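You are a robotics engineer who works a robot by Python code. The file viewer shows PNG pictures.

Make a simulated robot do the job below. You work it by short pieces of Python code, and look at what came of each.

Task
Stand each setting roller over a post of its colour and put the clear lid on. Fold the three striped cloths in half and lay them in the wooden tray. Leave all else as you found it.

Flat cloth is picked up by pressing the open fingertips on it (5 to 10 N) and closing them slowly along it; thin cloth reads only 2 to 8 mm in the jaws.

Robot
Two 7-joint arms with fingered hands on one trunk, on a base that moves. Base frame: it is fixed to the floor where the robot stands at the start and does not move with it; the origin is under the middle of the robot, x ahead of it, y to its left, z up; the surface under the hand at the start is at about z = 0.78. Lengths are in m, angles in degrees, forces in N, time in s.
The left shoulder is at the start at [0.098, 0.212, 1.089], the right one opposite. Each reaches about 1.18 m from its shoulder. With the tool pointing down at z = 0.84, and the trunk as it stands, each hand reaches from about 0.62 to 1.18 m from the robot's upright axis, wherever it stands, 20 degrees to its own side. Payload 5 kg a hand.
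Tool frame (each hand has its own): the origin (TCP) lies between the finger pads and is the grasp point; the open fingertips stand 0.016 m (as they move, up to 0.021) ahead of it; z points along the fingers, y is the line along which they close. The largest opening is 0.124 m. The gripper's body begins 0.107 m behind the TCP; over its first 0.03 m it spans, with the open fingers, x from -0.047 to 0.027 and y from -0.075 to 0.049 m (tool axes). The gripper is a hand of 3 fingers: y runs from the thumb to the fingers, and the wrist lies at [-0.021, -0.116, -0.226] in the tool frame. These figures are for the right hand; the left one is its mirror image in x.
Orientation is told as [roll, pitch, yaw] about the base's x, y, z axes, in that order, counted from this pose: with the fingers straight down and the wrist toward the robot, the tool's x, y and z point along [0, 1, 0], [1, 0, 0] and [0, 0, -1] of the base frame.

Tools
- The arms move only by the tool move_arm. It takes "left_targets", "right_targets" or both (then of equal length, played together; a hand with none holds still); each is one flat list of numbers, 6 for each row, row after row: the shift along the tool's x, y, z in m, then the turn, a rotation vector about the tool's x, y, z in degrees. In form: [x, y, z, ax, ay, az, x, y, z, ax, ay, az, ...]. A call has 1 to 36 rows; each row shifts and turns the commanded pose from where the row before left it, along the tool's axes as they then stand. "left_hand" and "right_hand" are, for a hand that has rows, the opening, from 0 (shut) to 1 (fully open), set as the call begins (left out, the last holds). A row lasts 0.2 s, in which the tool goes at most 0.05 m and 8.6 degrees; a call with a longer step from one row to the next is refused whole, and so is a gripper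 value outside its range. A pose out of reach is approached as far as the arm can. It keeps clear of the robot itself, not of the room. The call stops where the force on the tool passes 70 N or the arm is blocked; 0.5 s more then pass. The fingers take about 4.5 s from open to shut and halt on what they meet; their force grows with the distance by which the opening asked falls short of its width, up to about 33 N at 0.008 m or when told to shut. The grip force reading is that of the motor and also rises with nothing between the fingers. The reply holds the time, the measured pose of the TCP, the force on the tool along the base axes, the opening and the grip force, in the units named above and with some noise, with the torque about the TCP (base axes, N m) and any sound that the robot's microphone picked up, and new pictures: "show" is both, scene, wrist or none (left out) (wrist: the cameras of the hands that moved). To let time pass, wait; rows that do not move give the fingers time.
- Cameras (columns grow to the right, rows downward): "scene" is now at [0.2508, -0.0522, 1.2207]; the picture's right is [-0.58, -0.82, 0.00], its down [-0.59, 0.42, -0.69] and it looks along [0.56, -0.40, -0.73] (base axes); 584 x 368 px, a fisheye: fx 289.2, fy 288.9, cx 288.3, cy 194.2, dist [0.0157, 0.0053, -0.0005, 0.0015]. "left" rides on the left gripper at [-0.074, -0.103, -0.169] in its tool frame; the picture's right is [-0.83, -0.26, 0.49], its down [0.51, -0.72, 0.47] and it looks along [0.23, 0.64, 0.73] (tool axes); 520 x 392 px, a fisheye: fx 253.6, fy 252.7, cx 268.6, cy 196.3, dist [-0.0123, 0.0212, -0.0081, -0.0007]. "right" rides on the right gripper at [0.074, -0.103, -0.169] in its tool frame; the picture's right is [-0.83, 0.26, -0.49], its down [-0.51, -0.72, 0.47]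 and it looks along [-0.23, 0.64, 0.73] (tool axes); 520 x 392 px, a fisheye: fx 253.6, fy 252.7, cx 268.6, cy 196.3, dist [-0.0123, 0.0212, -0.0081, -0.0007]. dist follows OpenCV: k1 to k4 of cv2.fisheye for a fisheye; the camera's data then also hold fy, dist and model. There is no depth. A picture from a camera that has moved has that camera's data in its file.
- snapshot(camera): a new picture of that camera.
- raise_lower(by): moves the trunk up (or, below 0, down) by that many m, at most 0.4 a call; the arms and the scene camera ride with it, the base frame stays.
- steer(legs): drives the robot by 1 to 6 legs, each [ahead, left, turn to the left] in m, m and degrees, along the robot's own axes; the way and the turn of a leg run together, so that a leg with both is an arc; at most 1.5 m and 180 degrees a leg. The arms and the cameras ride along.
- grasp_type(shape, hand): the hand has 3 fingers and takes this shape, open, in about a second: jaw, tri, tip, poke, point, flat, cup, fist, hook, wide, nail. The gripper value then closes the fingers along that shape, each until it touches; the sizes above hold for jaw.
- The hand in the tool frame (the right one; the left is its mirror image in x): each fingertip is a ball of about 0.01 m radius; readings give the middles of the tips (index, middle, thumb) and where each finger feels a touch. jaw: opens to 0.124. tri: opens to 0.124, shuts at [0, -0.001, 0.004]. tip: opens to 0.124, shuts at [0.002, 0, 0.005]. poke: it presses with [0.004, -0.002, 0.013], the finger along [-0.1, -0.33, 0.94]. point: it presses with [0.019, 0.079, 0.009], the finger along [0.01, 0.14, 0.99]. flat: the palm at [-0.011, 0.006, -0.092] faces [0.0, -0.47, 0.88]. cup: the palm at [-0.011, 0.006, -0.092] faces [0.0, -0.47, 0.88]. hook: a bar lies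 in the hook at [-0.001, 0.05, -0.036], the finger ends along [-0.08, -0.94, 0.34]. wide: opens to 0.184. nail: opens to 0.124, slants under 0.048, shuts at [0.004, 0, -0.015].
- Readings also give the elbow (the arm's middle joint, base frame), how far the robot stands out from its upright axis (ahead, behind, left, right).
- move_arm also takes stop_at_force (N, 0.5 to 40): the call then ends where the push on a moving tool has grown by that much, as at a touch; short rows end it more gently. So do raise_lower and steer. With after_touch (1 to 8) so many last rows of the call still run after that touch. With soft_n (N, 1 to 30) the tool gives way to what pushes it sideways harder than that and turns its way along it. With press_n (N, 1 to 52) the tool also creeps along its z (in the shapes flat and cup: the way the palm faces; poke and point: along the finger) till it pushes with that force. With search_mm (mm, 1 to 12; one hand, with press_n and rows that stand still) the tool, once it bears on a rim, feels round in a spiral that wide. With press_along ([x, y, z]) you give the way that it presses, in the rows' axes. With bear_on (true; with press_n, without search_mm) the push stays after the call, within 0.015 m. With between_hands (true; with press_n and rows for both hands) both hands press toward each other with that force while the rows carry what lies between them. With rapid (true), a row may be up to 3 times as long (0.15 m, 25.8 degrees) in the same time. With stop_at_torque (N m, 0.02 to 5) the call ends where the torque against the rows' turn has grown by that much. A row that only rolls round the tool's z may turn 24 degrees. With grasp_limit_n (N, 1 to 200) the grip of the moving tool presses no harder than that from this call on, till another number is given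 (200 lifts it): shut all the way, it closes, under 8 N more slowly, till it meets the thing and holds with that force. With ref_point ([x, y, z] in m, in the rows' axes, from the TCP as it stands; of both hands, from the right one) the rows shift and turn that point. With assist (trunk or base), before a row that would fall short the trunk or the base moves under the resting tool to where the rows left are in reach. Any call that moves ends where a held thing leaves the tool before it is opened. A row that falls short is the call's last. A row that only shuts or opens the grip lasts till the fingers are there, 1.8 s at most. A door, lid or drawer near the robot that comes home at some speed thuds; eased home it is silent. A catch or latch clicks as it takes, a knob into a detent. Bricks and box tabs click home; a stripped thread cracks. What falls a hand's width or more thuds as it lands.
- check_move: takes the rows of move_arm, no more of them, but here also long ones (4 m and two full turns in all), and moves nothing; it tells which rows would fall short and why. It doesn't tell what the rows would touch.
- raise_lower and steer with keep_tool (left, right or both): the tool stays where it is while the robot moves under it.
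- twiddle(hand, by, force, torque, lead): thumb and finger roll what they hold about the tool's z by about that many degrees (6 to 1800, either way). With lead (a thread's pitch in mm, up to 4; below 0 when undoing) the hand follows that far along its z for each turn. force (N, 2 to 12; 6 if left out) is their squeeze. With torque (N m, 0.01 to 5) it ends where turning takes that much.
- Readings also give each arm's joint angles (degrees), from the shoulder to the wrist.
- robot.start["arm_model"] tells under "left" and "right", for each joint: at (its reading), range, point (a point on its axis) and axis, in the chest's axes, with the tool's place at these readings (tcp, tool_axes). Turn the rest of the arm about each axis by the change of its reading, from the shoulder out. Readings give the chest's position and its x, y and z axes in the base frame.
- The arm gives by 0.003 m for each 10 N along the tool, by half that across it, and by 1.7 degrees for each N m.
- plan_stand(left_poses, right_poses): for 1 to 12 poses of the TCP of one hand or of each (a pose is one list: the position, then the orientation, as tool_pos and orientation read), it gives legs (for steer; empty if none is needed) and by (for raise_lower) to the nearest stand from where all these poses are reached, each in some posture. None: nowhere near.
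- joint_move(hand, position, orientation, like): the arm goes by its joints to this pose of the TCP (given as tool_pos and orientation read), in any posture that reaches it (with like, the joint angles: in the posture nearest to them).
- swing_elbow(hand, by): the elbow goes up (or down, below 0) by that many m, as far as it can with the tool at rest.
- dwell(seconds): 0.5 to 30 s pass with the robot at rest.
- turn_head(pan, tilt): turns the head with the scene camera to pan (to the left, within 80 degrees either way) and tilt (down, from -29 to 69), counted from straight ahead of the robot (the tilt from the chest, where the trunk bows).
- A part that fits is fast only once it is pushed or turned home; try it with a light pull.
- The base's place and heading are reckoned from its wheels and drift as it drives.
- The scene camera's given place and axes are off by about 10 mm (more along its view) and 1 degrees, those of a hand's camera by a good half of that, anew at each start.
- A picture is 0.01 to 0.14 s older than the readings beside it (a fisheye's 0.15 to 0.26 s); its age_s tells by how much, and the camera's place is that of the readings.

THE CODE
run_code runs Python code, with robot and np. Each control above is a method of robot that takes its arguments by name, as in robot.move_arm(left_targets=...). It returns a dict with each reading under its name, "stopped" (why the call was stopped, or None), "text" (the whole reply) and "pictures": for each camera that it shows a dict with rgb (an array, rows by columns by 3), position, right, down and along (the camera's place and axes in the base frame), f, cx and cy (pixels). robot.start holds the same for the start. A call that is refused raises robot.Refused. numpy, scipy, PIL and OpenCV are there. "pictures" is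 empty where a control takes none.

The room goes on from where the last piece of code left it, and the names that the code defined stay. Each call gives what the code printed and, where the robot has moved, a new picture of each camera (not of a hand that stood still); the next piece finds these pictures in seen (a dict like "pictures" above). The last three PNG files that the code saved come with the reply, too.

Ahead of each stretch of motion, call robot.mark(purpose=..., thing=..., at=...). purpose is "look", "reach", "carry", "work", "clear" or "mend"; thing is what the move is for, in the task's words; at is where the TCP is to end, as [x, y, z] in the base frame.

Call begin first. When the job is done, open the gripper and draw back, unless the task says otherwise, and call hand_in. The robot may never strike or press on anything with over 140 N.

Request:
begin()

```text
The code runs in /workdir/runs/start0.
clock: 0.0
left_tool_pos: [0.8322, 0.0299, 1.0382]
left_orientation: [0.5, 0.2, 0.0]
left_ft_force: [0.0, 0.0, 0.0]
left_torque: [0.0, 0.0, 0.0]
left_grip_width: 0.1237
left_gripper_force: 0.0
left_shape: jaw
left_fingertips: [[-0.0091, 0.0709, 0.0037], [0.0159, 0.072, 0.0049], [-0.0001, -0.072, 0.002]]
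left_joint angles: [124.1, 28.7, -65.7, 97.1, 56.9, -96.9, 58.8]
left_elbow: [0.5339, 0.413, 1.089]
right_tool_pos: [0.523, -0.5607, 0.9843]
right_orientation: [0.3, -0.5, -0.1]
right_ft_force: [0.0, 0.0, 0.0]
right_torque: [0.0, 0.0, 0.0]
right_grip_width: 0.1237
right_gripper_force: 0.0
right_shape: jaw
right_fingertips: [[0.0084, 0.0712, 0.0035], [-0.0154, 0.0726, 0.006], [-0.0004, -0.0716, 0.0021]]
right_joint angles: [49.8, 142.4, -39.3, 124.0, -37.1, 16.9, 164.7]
right_elbow: [0.0391, -0.5222, 1.4498]
trunk travel left (down, up): [-0.278, 0.286]
robot x, y, heading: [-0.001, -0.0029, 0.2]
stands out: [0.93, 0.3, 0.5, 0.67]
chest position: [0.0823, 0.0001, 1.1004]
chest axes: [[0.8087, 0.0001, -0.5883], [-0.0001, 1.0, 0.0], [0.5883, 0.0001, 0.8087]]
head pan, tilt: [-35.4, 46.7]
at 0 s; pictures: scene, right, left
```

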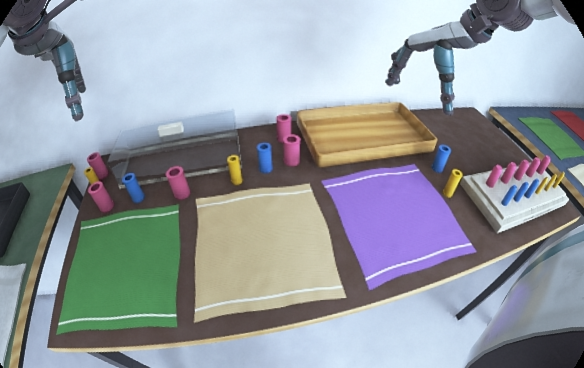

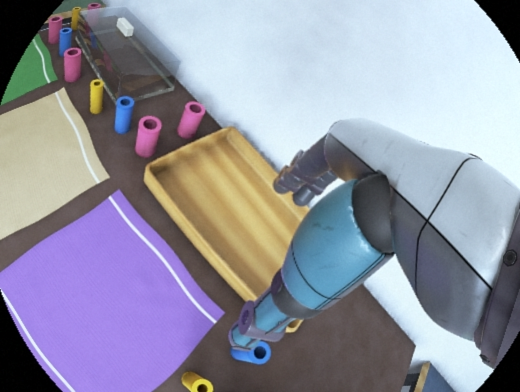

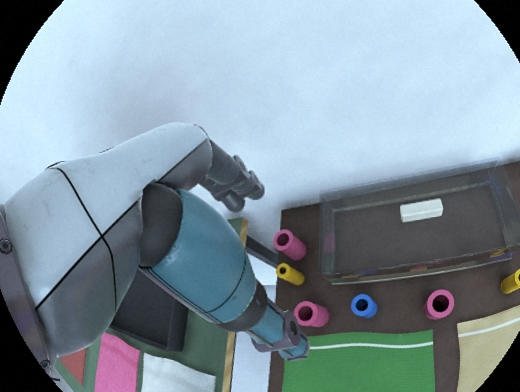

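```python
import cv2, json
from PIL import Image
print(robot.start.keys())
for k,v in robot.start.items():
    if k!='pictures': print(k, v)
for c,p in robot.start['pictures'].items():
    print(c,{k:v for k,v in p.items() if k!='rgb'})
def save(p,name,s=3,box=None):
    im=p['rgb'] if isinstance(p,dict) else p
    if box: im=im[box[1]:box[3],box[0]:box[2]]
    im=cv2.resize(np.ascontiguousarray(im),None,fx=s,fy=s,interpolation=cv2.INTER_CUBIC)
    Image.fromarray(im).save(name)
P0=robot.start['pictures']
save(P0['scene'],'s0.png',3)
save(P0['left'],'l0.png',3)
save(P0['right'],'r0.png',3)
```

```text
dict_keys(['stopped', 'text', 'clock', 'left_tool_pos', 'left_orientation', 'left_ft_force', 'left_torque', 'left_grip_width', 'left_gripper_force', 'left_shape', 'left_fingertips', 'left_joint angles', 'left_elbow', 'right_tool_pos', 'right_orientation', 'right_ft_force', 'right_torque', 'right_grip_width', 'right_gripper_force', 'right_shape', 'right_fingertips', 'right_joint angles', 'right_elbow', 'trunk travel left (down, up)', 'robot x, y, heading', 'stands out', 'chest position', 'chest axes', 'head pan, tilt', 'pictures', 'arm_model'])
stopped None
text clock: 0.0
left_tool_pos: [0.8322, 0.0299, 1.0382]
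left_orientation: [0.5, 0.2, 0.0]
left_ft_force: [0.0, 0.0, 0.0]
left_torque: [0.0, 0.0, 0.0]
left_grip_width: 0.1237
left_gripper_force: 0.0
left_shape: jaw
left_fingertips: [[-0.0091, 0.0709, 0.0037], [0.0159, 0.072, 0.0049], [-0.0001, -0.072, 0.002]]
left_joint angles: [124.1, 28.7, -65.7, 97.1, 56.9, -96.9, 58.8]
left_elbow: [0.5339, 0.413, 1.089]
right_tool_pos: [0.523, -0.5607, 0.9843]
right_orientation: [0.3, -0.5, -0.1]
right_ft_force: [0.0, 0.0, 0.0]
right_torque: [0.0, 0.0, 0.0]
right_grip_width: 0.1237
right_gripper_force: 0.0
right_shape: jaw
right_fingertips: [[0.0084, 0.0712, 0.0035], [-0.0154, 0.0726, 0.006], [-0.0004, -0.0716, 0.0021]]
right_joint angles: [49.8, 142.4, -39.3, 124.0, -37.1, 16.9, 164.7]
right_elbow: [0.0391, -0.5222, 1.4498]
trunk travel left (down, up): [-0.278, 0.286]
robot x, y, heading: [-0.001, -0.0029, 0.2]
stands out: [0.93, 0.3, 0.5, 0.67]
chest position: [0.0823, 0.0001, 1.1004]
chest axes: [[0.8087, 0.0001, -0.5883], [-0.0001, 1.0, 0.0], [0.5883, 0.0001, 0.8087]]
head pan, tilt: [-35.4, 46.7]
clock 0.0
left_tool_pos [0.8322, 0.0299, 1.0382]
left_orientation [0.5, 0.2, 0.0]
left_ft_force [0.0, 0.0, 0.0]
left_torque [0.0, 0.0, 0.0]
left_grip_width 0.1237
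left_gripper_force 0.0
left_shape jaw
left_fingertips [[-0.0091, 0.0709, 0.0037], [0.0159, 0.072, 0.0049], [-0.0001, -0.072, 0.002]]
left_joint angles [124.1, 28.7, -65.7, 97.1, 56.9, -96.9, 58.8]
left_elbow [0.5339, 0.413, 1.089]
right_tool_pos [0.523, -0.5607, 0.9843]
right_orientation [0.3, -0.5, -0.1]
right_ft_force [0.0, 0.0, 0.0]
right_torque [0.0, 0.0, 0.0]
right_grip_width 0.1237
right_gripper_force 0.0
right_shape jaw
right_fingertips [[0.0084, 0.0712, 0.0035], [-0.0154, 0.0726, 0.006], [-0.0004, -0.0716, 0.0021]]
right_joint angles [49.8, 142.4, -39.3, 124.0, -37.1, 16.9, 164.7]
right_elbow [0.0391, -0.5222, 1.4498]
trunk travel left (down, up) [-0.278, 0.286]
robot x, y, heading [-0.001, -0.0029, 0.2]
stands out [0.93, 0.3, 0.5, 0.67]
chest position [0.0823, 0.0001, 1.1004]
chest axes [[0.8087, 0.0001, -0.5883], [-0.0001, 1.0, 0.0], [0.5883, 0.0001, 0.8087]]
head pan, tilt [-35.4, 46.7]
arm_model {'left': {'at': [124.05, 28.66, -65.75, 97.11, 56.94, -96.89, 58.83], 'range': [[-66.0, 170.0], [-23.0, 147.0], [-147.0, 147.0], [2.0, 144.0], [-164.0, 164.0], [-115.0, 115.0], [-172.0, 172.0]], 'point': [[0.02, 0.1279, 0.0], [0.02, 0.2117, 0.0], [0.1243, 0.2806, 0.0705], [0.3725, 0.4125, 0.2561], [0.4049, 0.3054, 0.3497], [0.4173, 0.0492, 0.5058], [0.4698, 0.0496, 0.4895]], 'axis': [[0.0, -1.0, 0.0], [-0.56, 0.0, 0.8285], [-0.727, -0.4797, -0.4914], [0.6738, -0.3604, -0.6451], [-0.0413, 0.8532, -0.5199], [-0.2507, -0.5125, -0.8213], [-0.9553, -0.0066, 0.2957]], 'slides': [False, False, False, False, False, False, False], 'tcp': [0.6432, 0.0298, 0.3904], 'tool_axes': [[-0.0046, 1.0, 0.0075], [0.8111, -0.0006, 0.585], [0.5849, 0.0088, -0.811]]}, 'right': {'at': [49.76, 142.41, -39.34, 124.01, -37.12, 16.86, 164.68], 'range': [[-66.0, 170.0], [-23.0, 147.0], [-147.0, 147.0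], [2.0, 144.0], [-164.0, 164.0], [-115.0, 115.0], [-172.0, 172.0]], 'point': [[0.02, -0.128, 0.0], [0.02, -0.2117, 0.0], [-0.0668, -0.2993, 0.0735], [-0.2408, -0.5216, 0.2571], [-0.102, -0.5605, 0.2786], [0.1975, -0.583, 0.2774], [0.2502, -0.5829, 0.2618]], 'axis': [[0.0, -1.0, 0.0], [-0.646, 0.0, -0.7633], [-0.6049, -0.61, 0.5119], [0.0494, 0.6129, 0.7886], [0.9972, -0.0752, -0.004], [0.0737, 0.9634, 0.2578], [0.9588, 0.0027, -0.284]], 'slides': [False, False, False, False, False, False, False], 'tcp': [0.4246, -0.5609, 0.1651], 'tool_axes': [[-0.0014, 1.0, 0.0046], [0.8039, -0.0016, 0.5948], [0.5948, 0.0045, -0.8038]]}}
scene {'position': array([ 0.2508, -0.0522,  1.2207]), 'right': array([-0.5786, -0.8156,  0.    ]), 'down': array([-0.5938,  0.4212, -0.6856]), 'along': array([ 0.5592, -0.3967, -0.728 ]), 'f': 289.2, 'cx': 288.3, 'cy': 194.2, 'fy': 288.9, 'dist': array([ 0.0157,  0.0053, -0.0005,  0.0015]), 'model': 'fisheye', 'age_s': 0.201}
right {'position': array([ 0.4177, -0.4876,  1.1526]), 'right': array([ 0.2568, -0.8329,  0.4903]), 'down': array([-0.7182, -0.5039, -0.4799]), 'along': array([ 0.6468, -0.2289, -0.7275]), 'f': 253.6, 'cx': 268.6, 'cy': 196.3, 'fy': 252.7, 'dist': array([-0.0123,  0.0212, -0.0081, -0.0007]), 'model': 'fisheye', 'age_s': 0.18}
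left {'position': array([ 0.7295, -0.0445,  1.2061]), 'right': array([-0.2638, -0.8255, -0.4991]), 'down': array([-0.7233,  0.5116, -0.4638]), 'along': array([ 0.6382,  0.2386, -0.732 ]), 'f': 253.6, 'cx': 268.6, 'cy': 196.3, 'fy': 252.7, 'dist': array([-0.0123,  0.0212, -0.0081, -0.0007]), 'model': 'fisheye', 'age_s': 0.253}
at 0 s; pictures: s0.png, l0.png, r0.png
```

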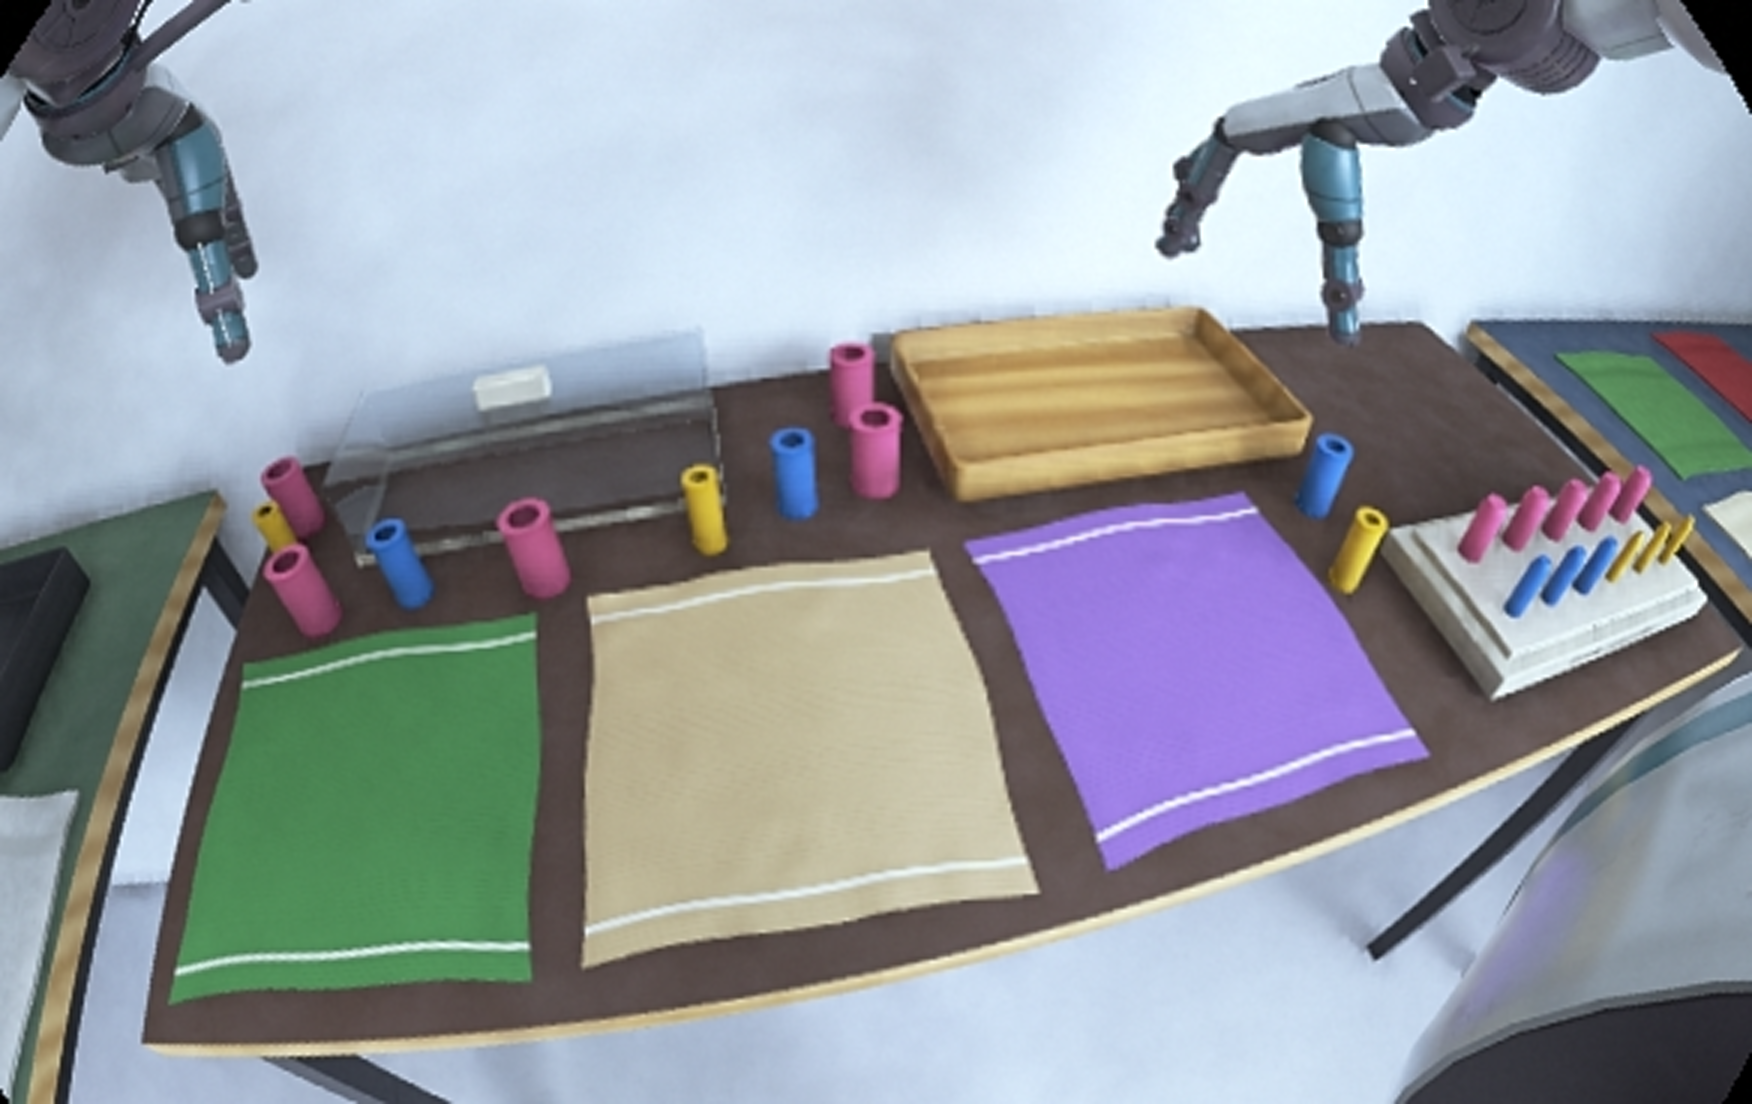

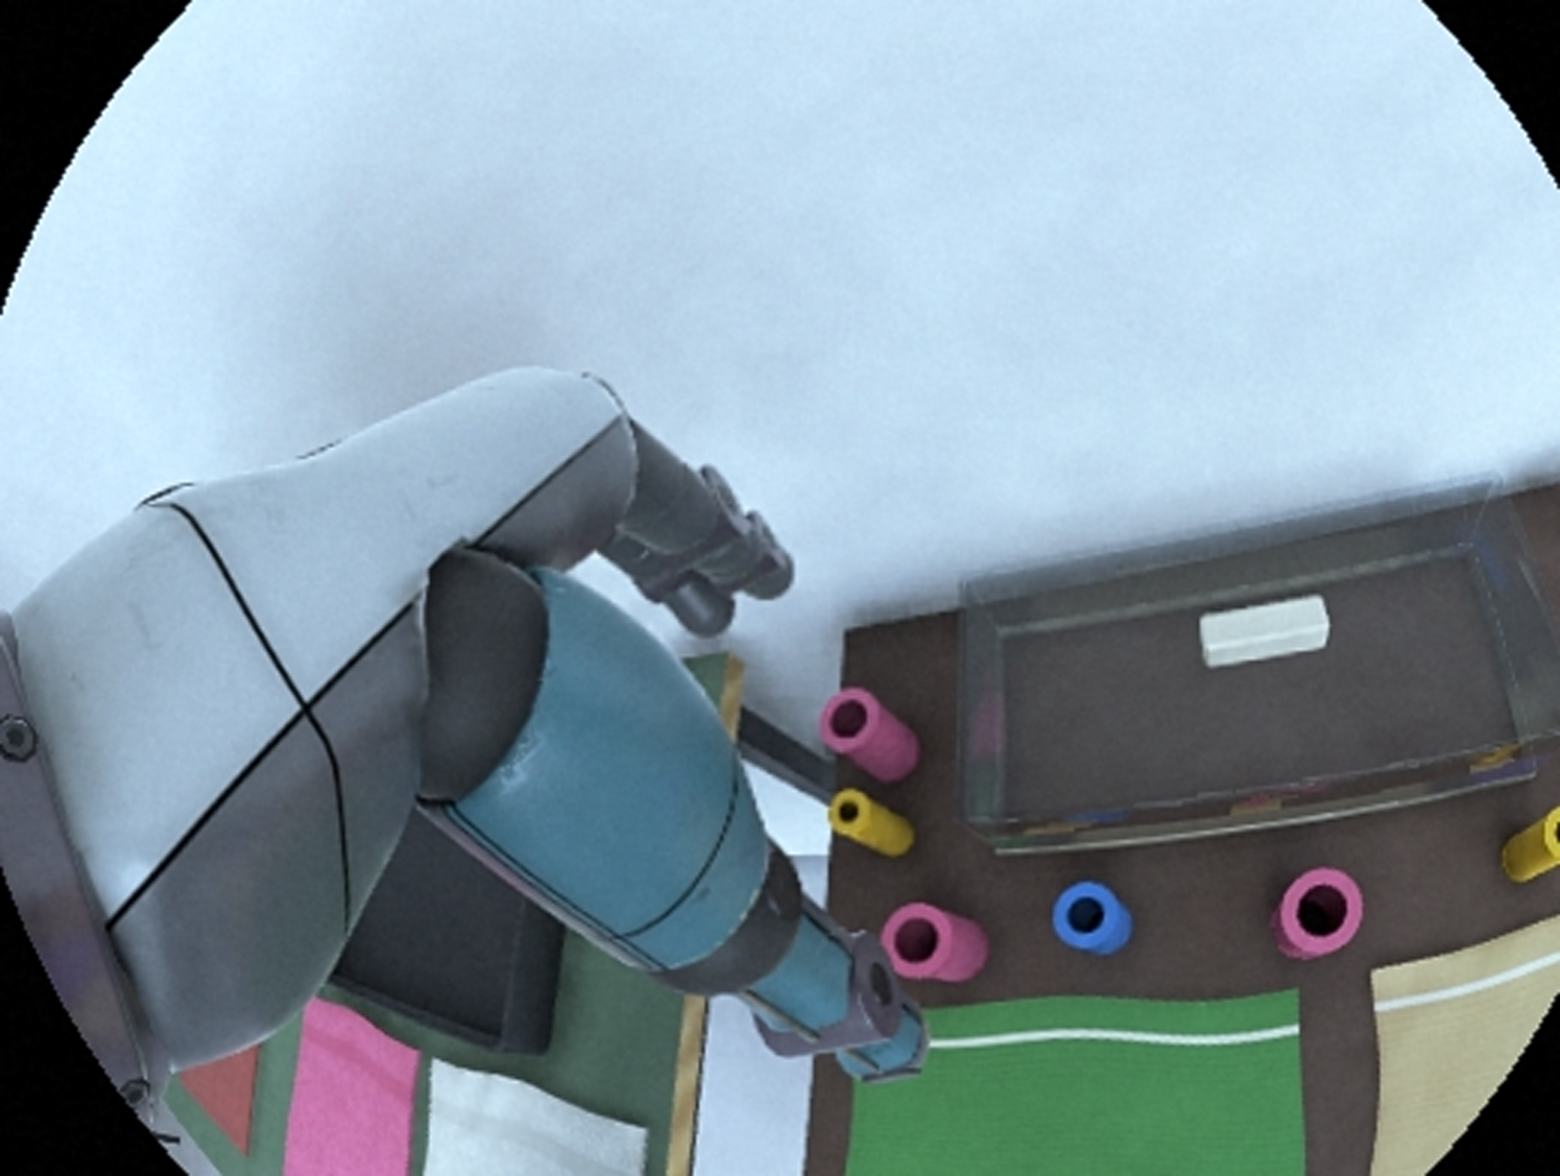

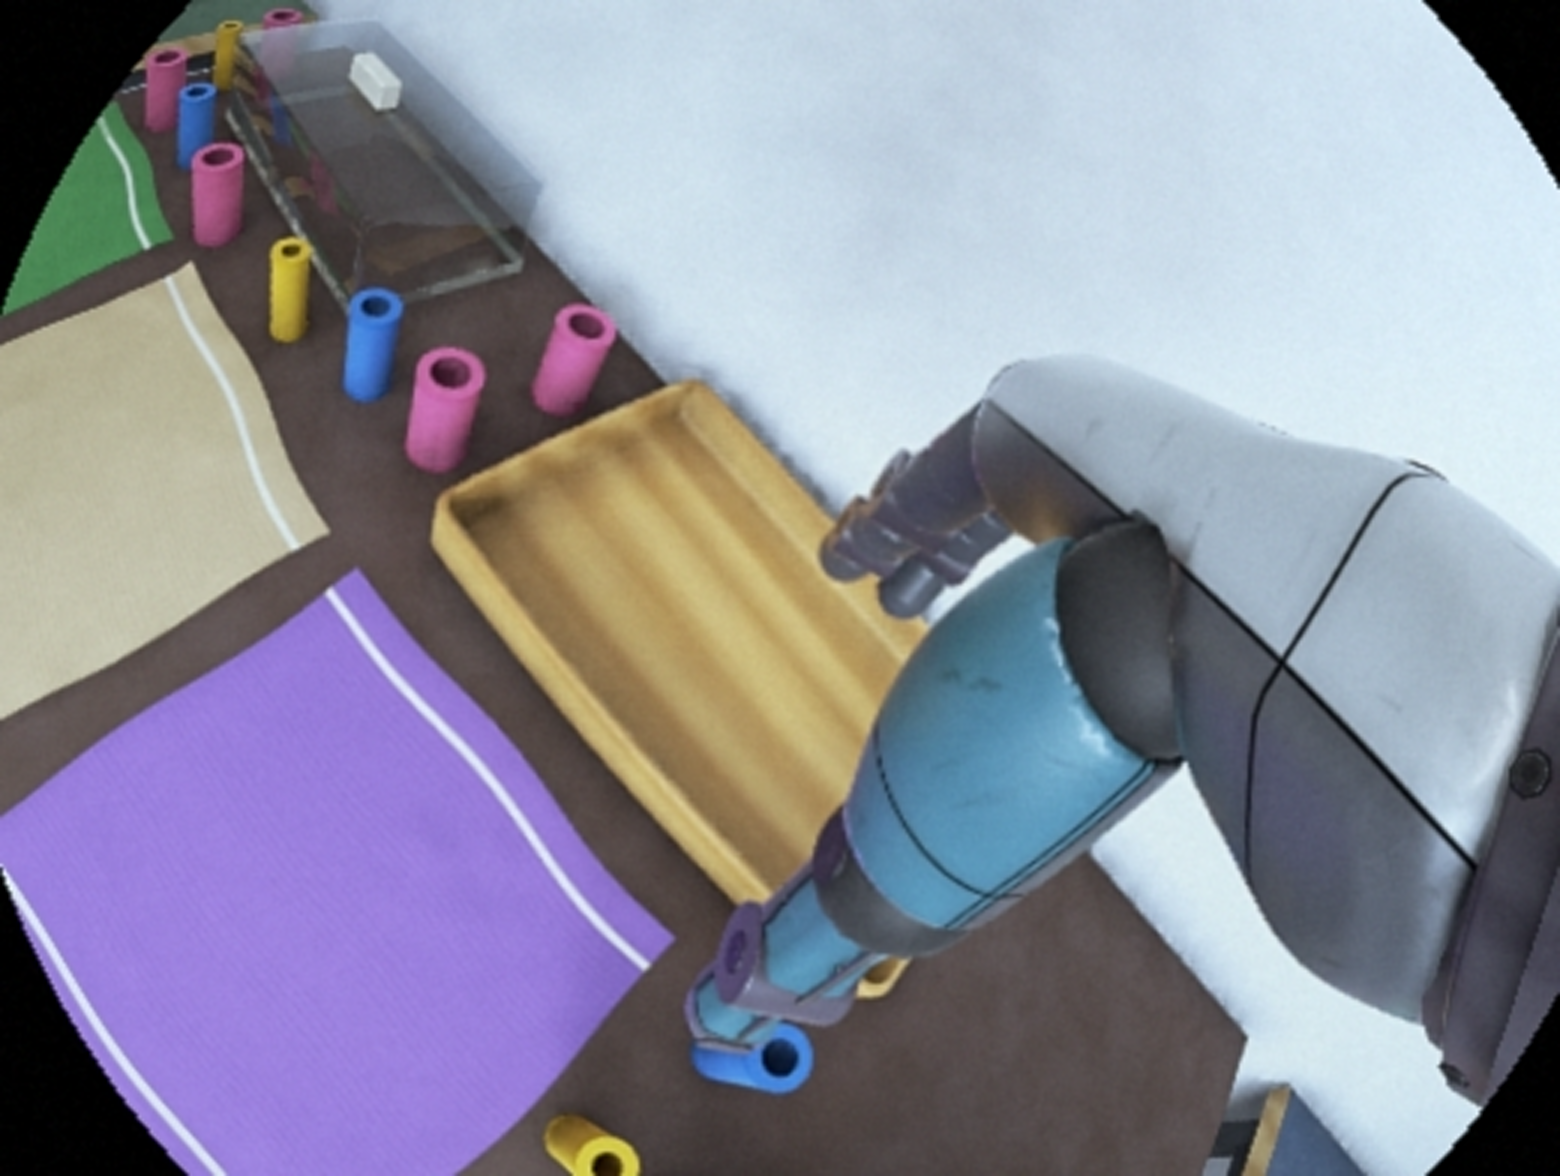

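```python
from scipy.spatial.transform import Rotation as Rot
def camR(p): return np.array([p['right'],p['down'],p['along']],float)
def proj(p,X):
    X=np.asarray(X,float); sh=X.shape[:-1]
    Q=(X.reshape(-1,3)-np.asarray(p['position']))@camR(p).T
    r=np.hypot(Q[:,0],Q[:,1]); th=np.arctan2(r,Q[:,2]); k=p['dist']
    td=th*(1+k[0]*th**2+k[1]*th**4+k[2]*th**6+k[3]*th**8)
    s=td/np.maximum(r,1e-9)
    uv=np.stack([p['f']*Q[:,0]*s+p['cx'],p['fy']*Q[:,1]*s+p['cy']],-1)
    uv[th>1.5]=-1000
    return uv.reshape(*sh,2)
def ray(p,uv):
    a=(uv[0]-p['cx'])/p['f']; b=(uv[1]-p['cy'])/p['fy']; td=np.hypot(a,b); k=p['dist']; th=td
    for i in range(30):
        th=td/(1+k[0]*th**2+k[1]*th**4+k[2]*th**6+k[3]*th**8)
    d=np.array([a/max(td,1e-9)*np.sin(th),b/max(td,1e-9)*np.sin(th),np.cos(th)])
    d=np.linalg.solve(camR(p),d)
    return d/np.linalg.norm(d)
def bp(p,uv,z):
    d=ray(p,uv); o=np.asarray(p['position']); return o+d*(z-o[2])/d[2]
def tri(obs):
    A=np.zeros((3,3));b=np.zeros(3)
    for p,uv in obs:
        d=ray(p,uv); M=np.eye(3)-np.outer(d,d); A+=M; b+=M@np.asarray(p['position'])
    X=np.linalg.solve(A,b)
    return X,[np.round(proj(p,X)-uv,1) for p,uv in obs]
def u3(u,v,s=3,box=(0,0)): return np.array([(u+.5)/s-.5+box[0],(v+.5)/s-.5+box[1]])
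def ortho(p,z,xr,yr,res=0.001,grid=0.1,name=None):
    xs=np.arange(xr[1],xr[0],-res); ys=np.arange(yr[1],yr[0],-res)
    X,Y=np.meshgrid(xs,ys,indexing='ij')
    uv=proj(p,np.stack([X,Y,np.full_like(X,z)],-1)).astype(np.float32)
    im=cv2.remap(p['rgb'],uv[...,0],uv[...,1],cv2.INTER_CUBIC)
    if grid:
        for x in np.arange(np.ceil(xr[0]/grid)*grid,xr[1],grid):
            r=int(round((xr[1]-x)/res)); cv2.line(im,(0,r),(im.shape[1],r),(255,255,0),1); cv2.putText(im,'%.2f'%x,(2,r-2),0,0.45,(255,0,0),1)
        for y in np.arange(np.ceil(yr[0]/grid)*grid,yr[1],grid):
            c=int(round((yr[1]-y)/res)); cv2.line(im,(c,0),(c,im.shape[0]),(255,255,0),1); cv2.putText(im,'%.2f'%y,(c+2,12),0,0.45,(255,0,0),1)
    if name: Image.fromarray(im).save(name)
    return im
ortho(P0['scene'],0.78,(-0.2,1.1),(-1.1,0.4),name='o0.png');
S,Lc,Rc=P0['scene'],P0['left'],P0['right']
for n,obs in {'beigeTR':[(S,u3(931,550)),(Rc,u3(329,531))],'purpTL':[(S,u3(965,542)),(Rc,u3(358,568))],'purpTR':[(S,u3(1244,493)),(Rc,u3(675,939))],
 'beigeTL':[(S,u3(587,597)),(Rc,u3(192,262)),(Lc,u3(1371,968))],'greenTR':[(S,u3(537,613)),(Rc,u3(172,240)),(Lc,u3(1298,990))],
 'pinktop':[(S,u3(525,516)),(Rc,u3(218,156)),(Lc,u3(1322,908))],'pinktop2':[(S,u3(875,417)),(Rc,u3(450,371))],'bluetop':[(S,u3(793,440)),(Rc,u3(376,303))],'bluetopR':[(S,u3(1334,445)),(Rc,u3(780,1057))],
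 'bluetopL':[(S,u3(387,533)),(Rc,u3(197,92)),(Lc,u3(1086,914))]}.items():
    X,e=tri(obs); print(n,X.round(4),e)
```

```text
beigeTR [ 0.5906 -0.3438  0.7913] [array([-2.5, -2.9]), array([-1.6,  4.9])]
purpTL [ 0.583  -0.3696  0.7901] [array([-2.3, -2.6]), array([-1.5,  4.6])]
purpTR [ 0.4943 -0.6015  0.7855] [array([-1.9, -1.1]), array([-0.2,  3.6])]
beigeTL [ 0.6938 -0.1173  0.7912] [array([-3.7, -2.6]), array([-2.1,  4.1]), array([ 2.3, -1.9])]
greenTR [ 0.704  -0.0803  0.788 ] [array([-3.9, -2.3]), array([-1.9,  3.7]), array([ 2.7, -2. ])]
pinktop [ 0.7337 -0.0999  0.8498] [array([-3.9, -3.1]), array([-2. ,  4.4]), array([ 2.7, -1.5])]
pinktop2 [ 0.6761 -0.3572  0.8528] [array([-1.8, -3. ]), array([-2. ,  4.6])]
bluetop [ 0.6883 -0.2937  0.8537] [array([-2.1, -3.7]), array([-2.3,  5.1])]
bluetopR [ 0.4499 -0.6445  0.8465] [array([-1.4, -0.5]), array([0.2, 2.6])]
bluetopL [ 0.7852 -0.005   0.8495] [array([-4. , -3.3]), array([-1.9,  3.9]), array([ 3.1, -1.5])]
at 0 s; pictures: o0.png
```

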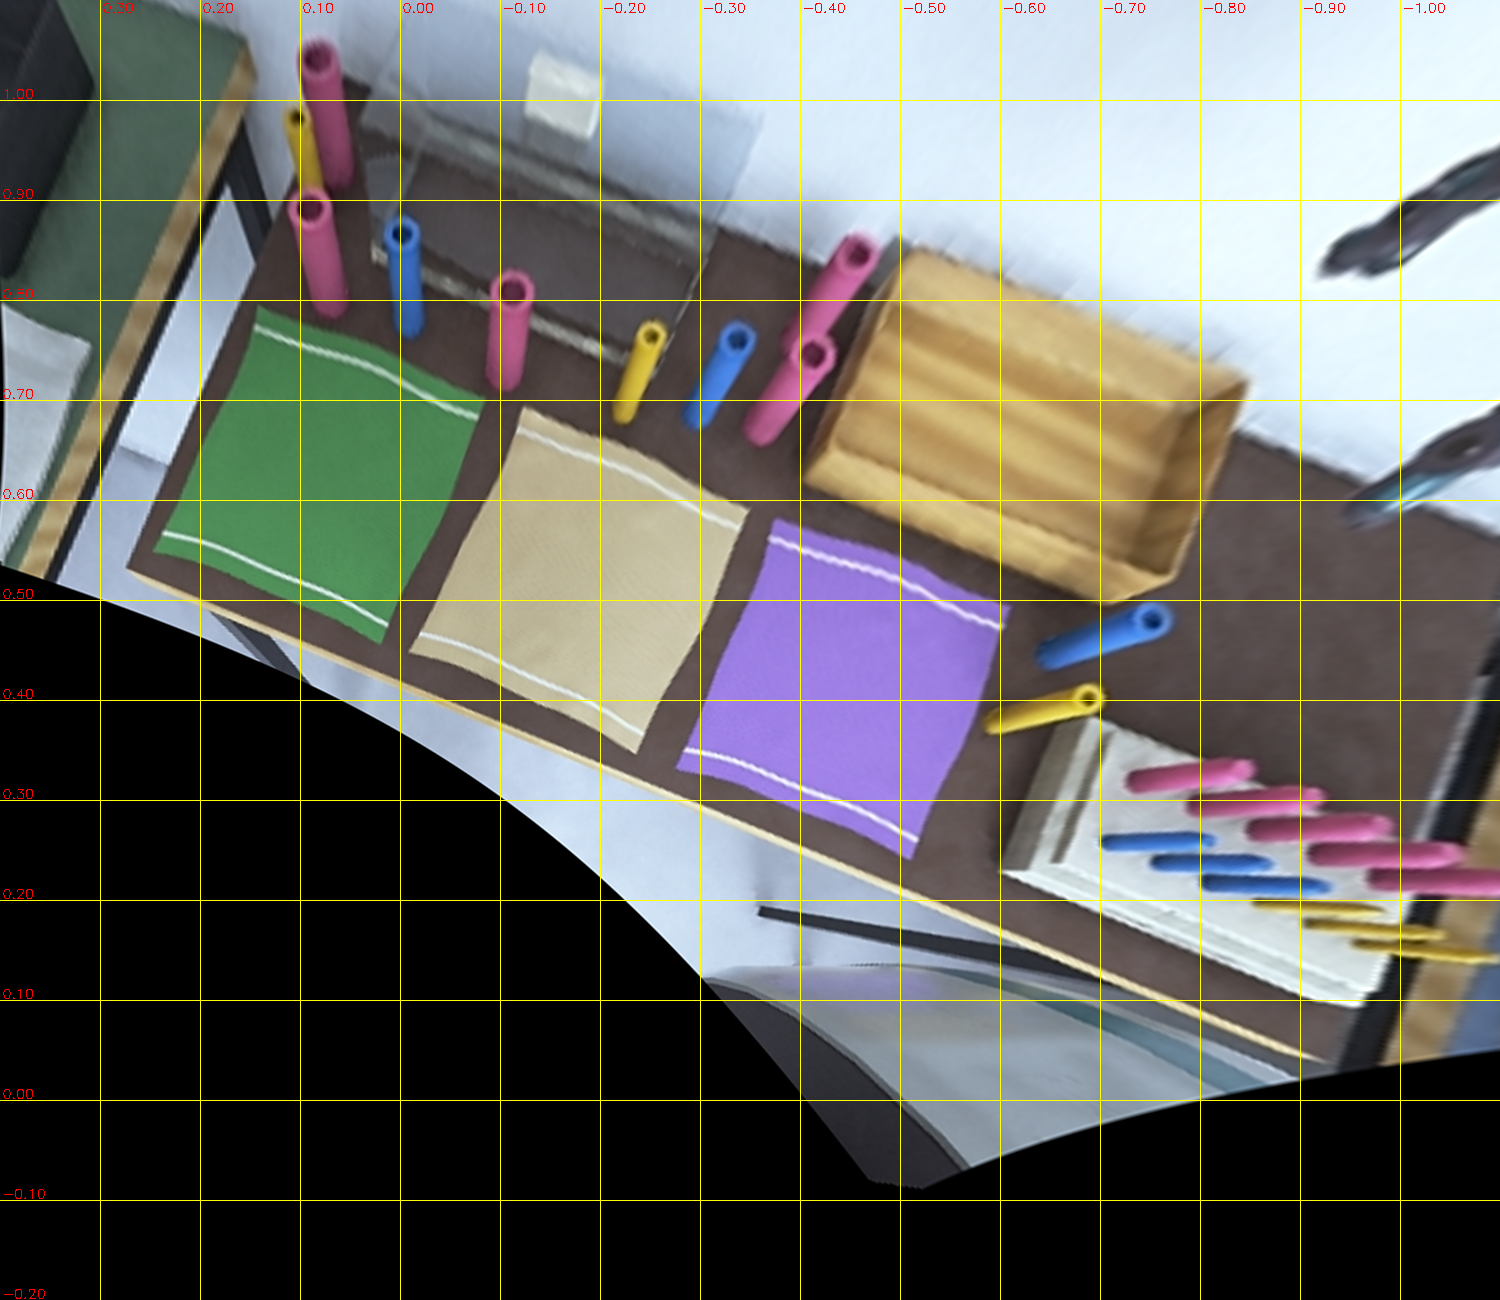

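```python
import time
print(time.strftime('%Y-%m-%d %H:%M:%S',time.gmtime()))
def snap(c,n=4):
    ps=[robot.snapshot(camera=c)['pictures'][c] for i in range(n)]
    p=dict(ps[-1]); p['rgb']=np.clip(np.mean([q['rgb'].astype(float) for q in ps],0)+.5,0,255).astype(np.uint8)
    for k in ('position','right','down','along'): p[k]=np.mean([q[k] for q in ps],0)
    return p
r=robot.snapshot(camera='scene'); print(r.keys()); print(r['text'])
S=snap('scene',6); Rc=snap('right',6); Lc=snap('left',6)
save(S,'a.png',10,(430,130,584,245))
save(S,'b.png',8,(70,100,270,225))
save(S,'c.png',8,(220,90,420,200))
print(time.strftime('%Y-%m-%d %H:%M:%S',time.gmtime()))
```

```text
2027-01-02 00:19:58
dict_keys(['stopped', 'text', 'taken', 'pictures'])
taken
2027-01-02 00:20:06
at 0 s; pictures: a.png, b.png, c.png
```

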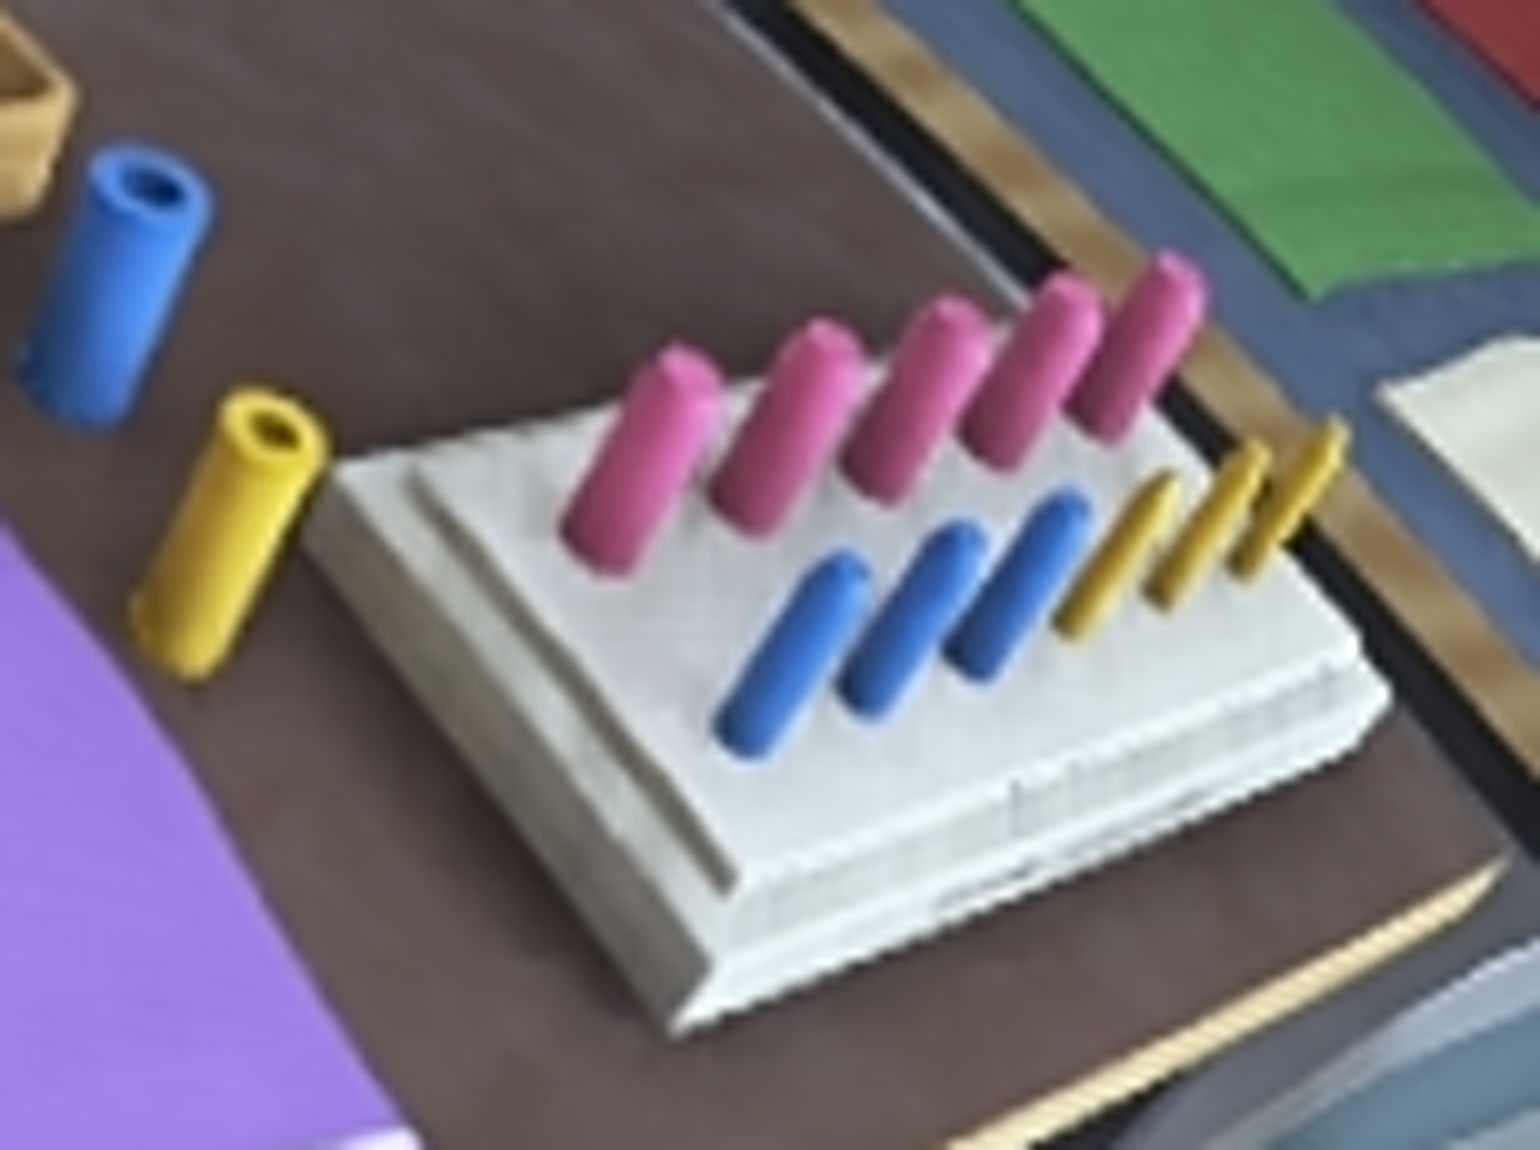

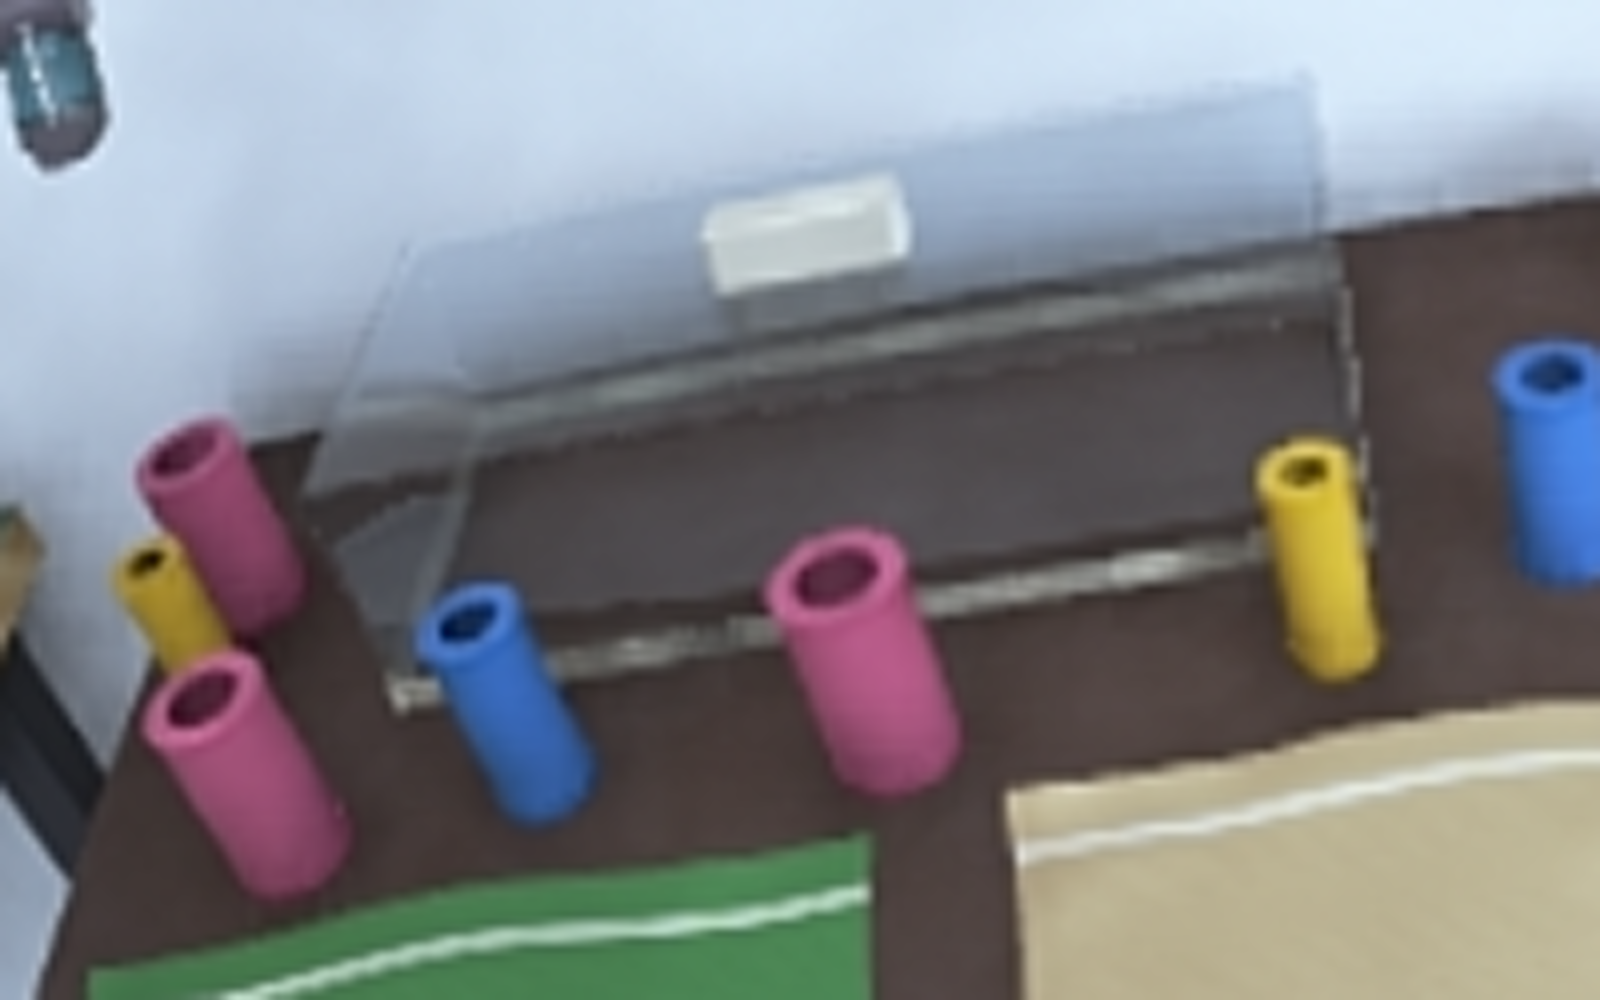

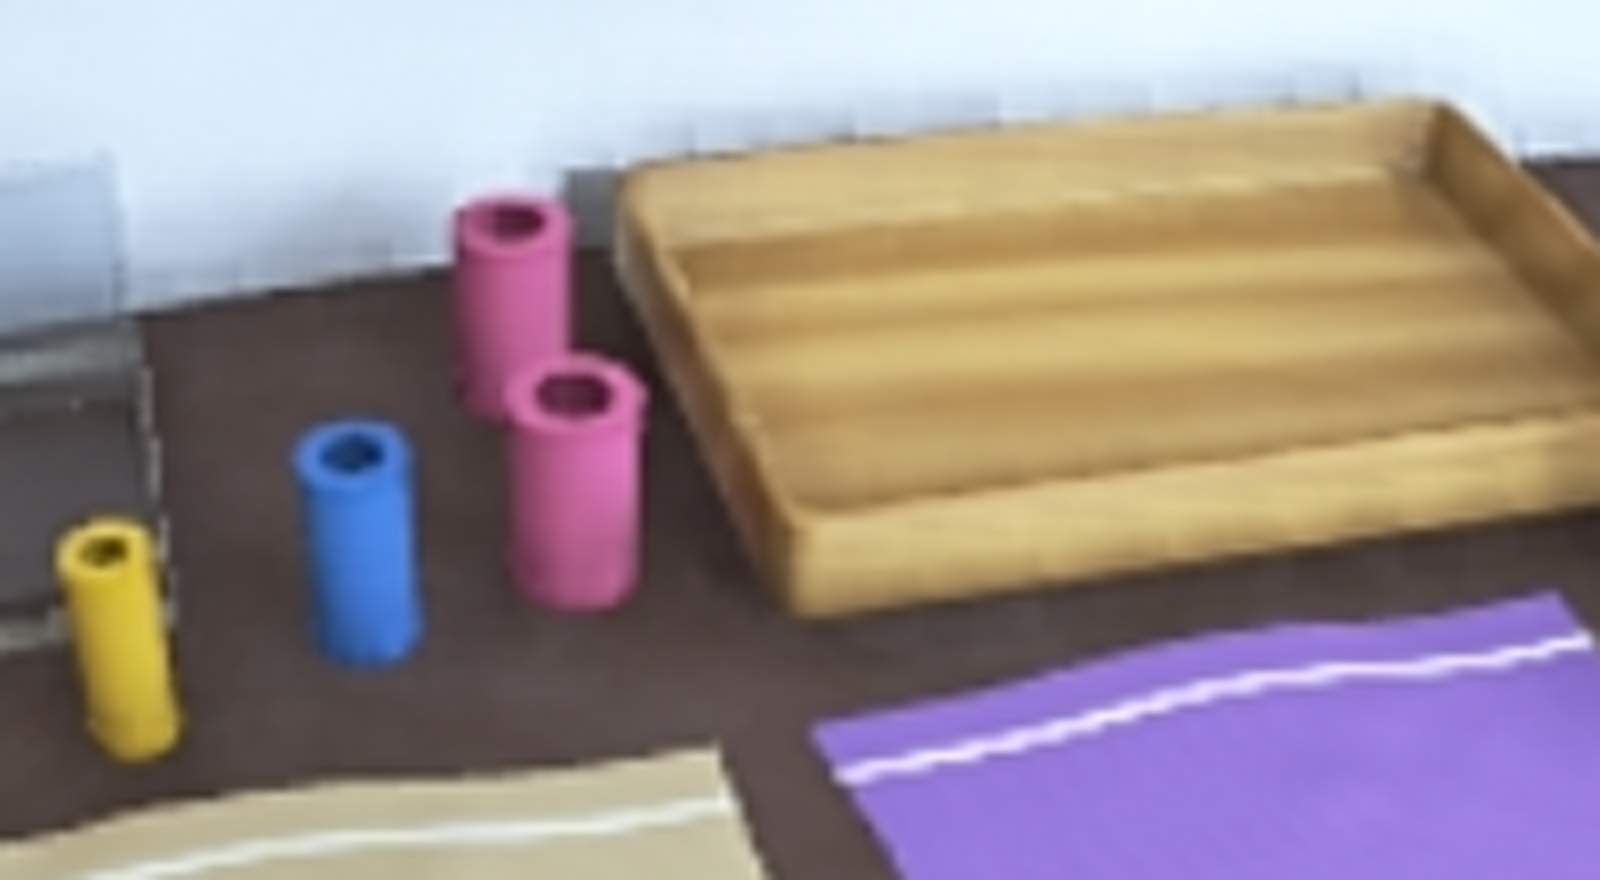

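```python
TH=np.radians(-22.6)
def uv_(X): 
    X=np.asarray(X); return np.array([np.cos(TH)*X[0]+np.sin(TH)*X[1],-np.sin(TH)*X[0]+np.cos(TH)*X[1],X[2]])
def xy_(u,v,z): return np.array([np.cos(TH)*u-np.sin(TH)*v,np.sin(TH)*u+np.cos(TH)*v,z])
print('wall',uv_(bp(S,u3(140,884),0)),uv_(bp(Lc,u3(810,855),0)))
def zoom(p,box,s,name=None,pts=(),step=10):
    im=p['rgb'][box[1]:box[3],box[0]:box[2]]
    im=cv2.resize(np.ascontiguousarray(im),None,fx=s,fy=s,interpolation=cv2.INTER_CUBIC)
    for q in pts:
        q=np.asarray(q,float)
        if q.ndim==1:
            c=((q-box[:2]+.5)*s-.5); cv2.drawMarker(im,(int(round(c[0])),int(round(c[1]))),(0,255,0),cv2.MARKER_CROSS,9,1)
        else:
            c=((q-box[:2]+.5)*s-.5); cv2.polylines(im,[np.round(c*16).astype(np.int32)],False,(0,255,0),1,cv2.LINE_AA,4)
    if name: Image.fromarray(im).save(name)
    return im
zoom(Rc,(30,0,230,170),7,'a.png'); zoom(Lc,(220,150,520,370),5,'b.png'); zoom(S,(370,0,490,125),8,'c.png');
```

```text
wall [0.92957748 1.25416704 0.        ] [0.93371829 0.95035276 0.        ]
at 0 s; pictures: a.png, b.png, c.png
```

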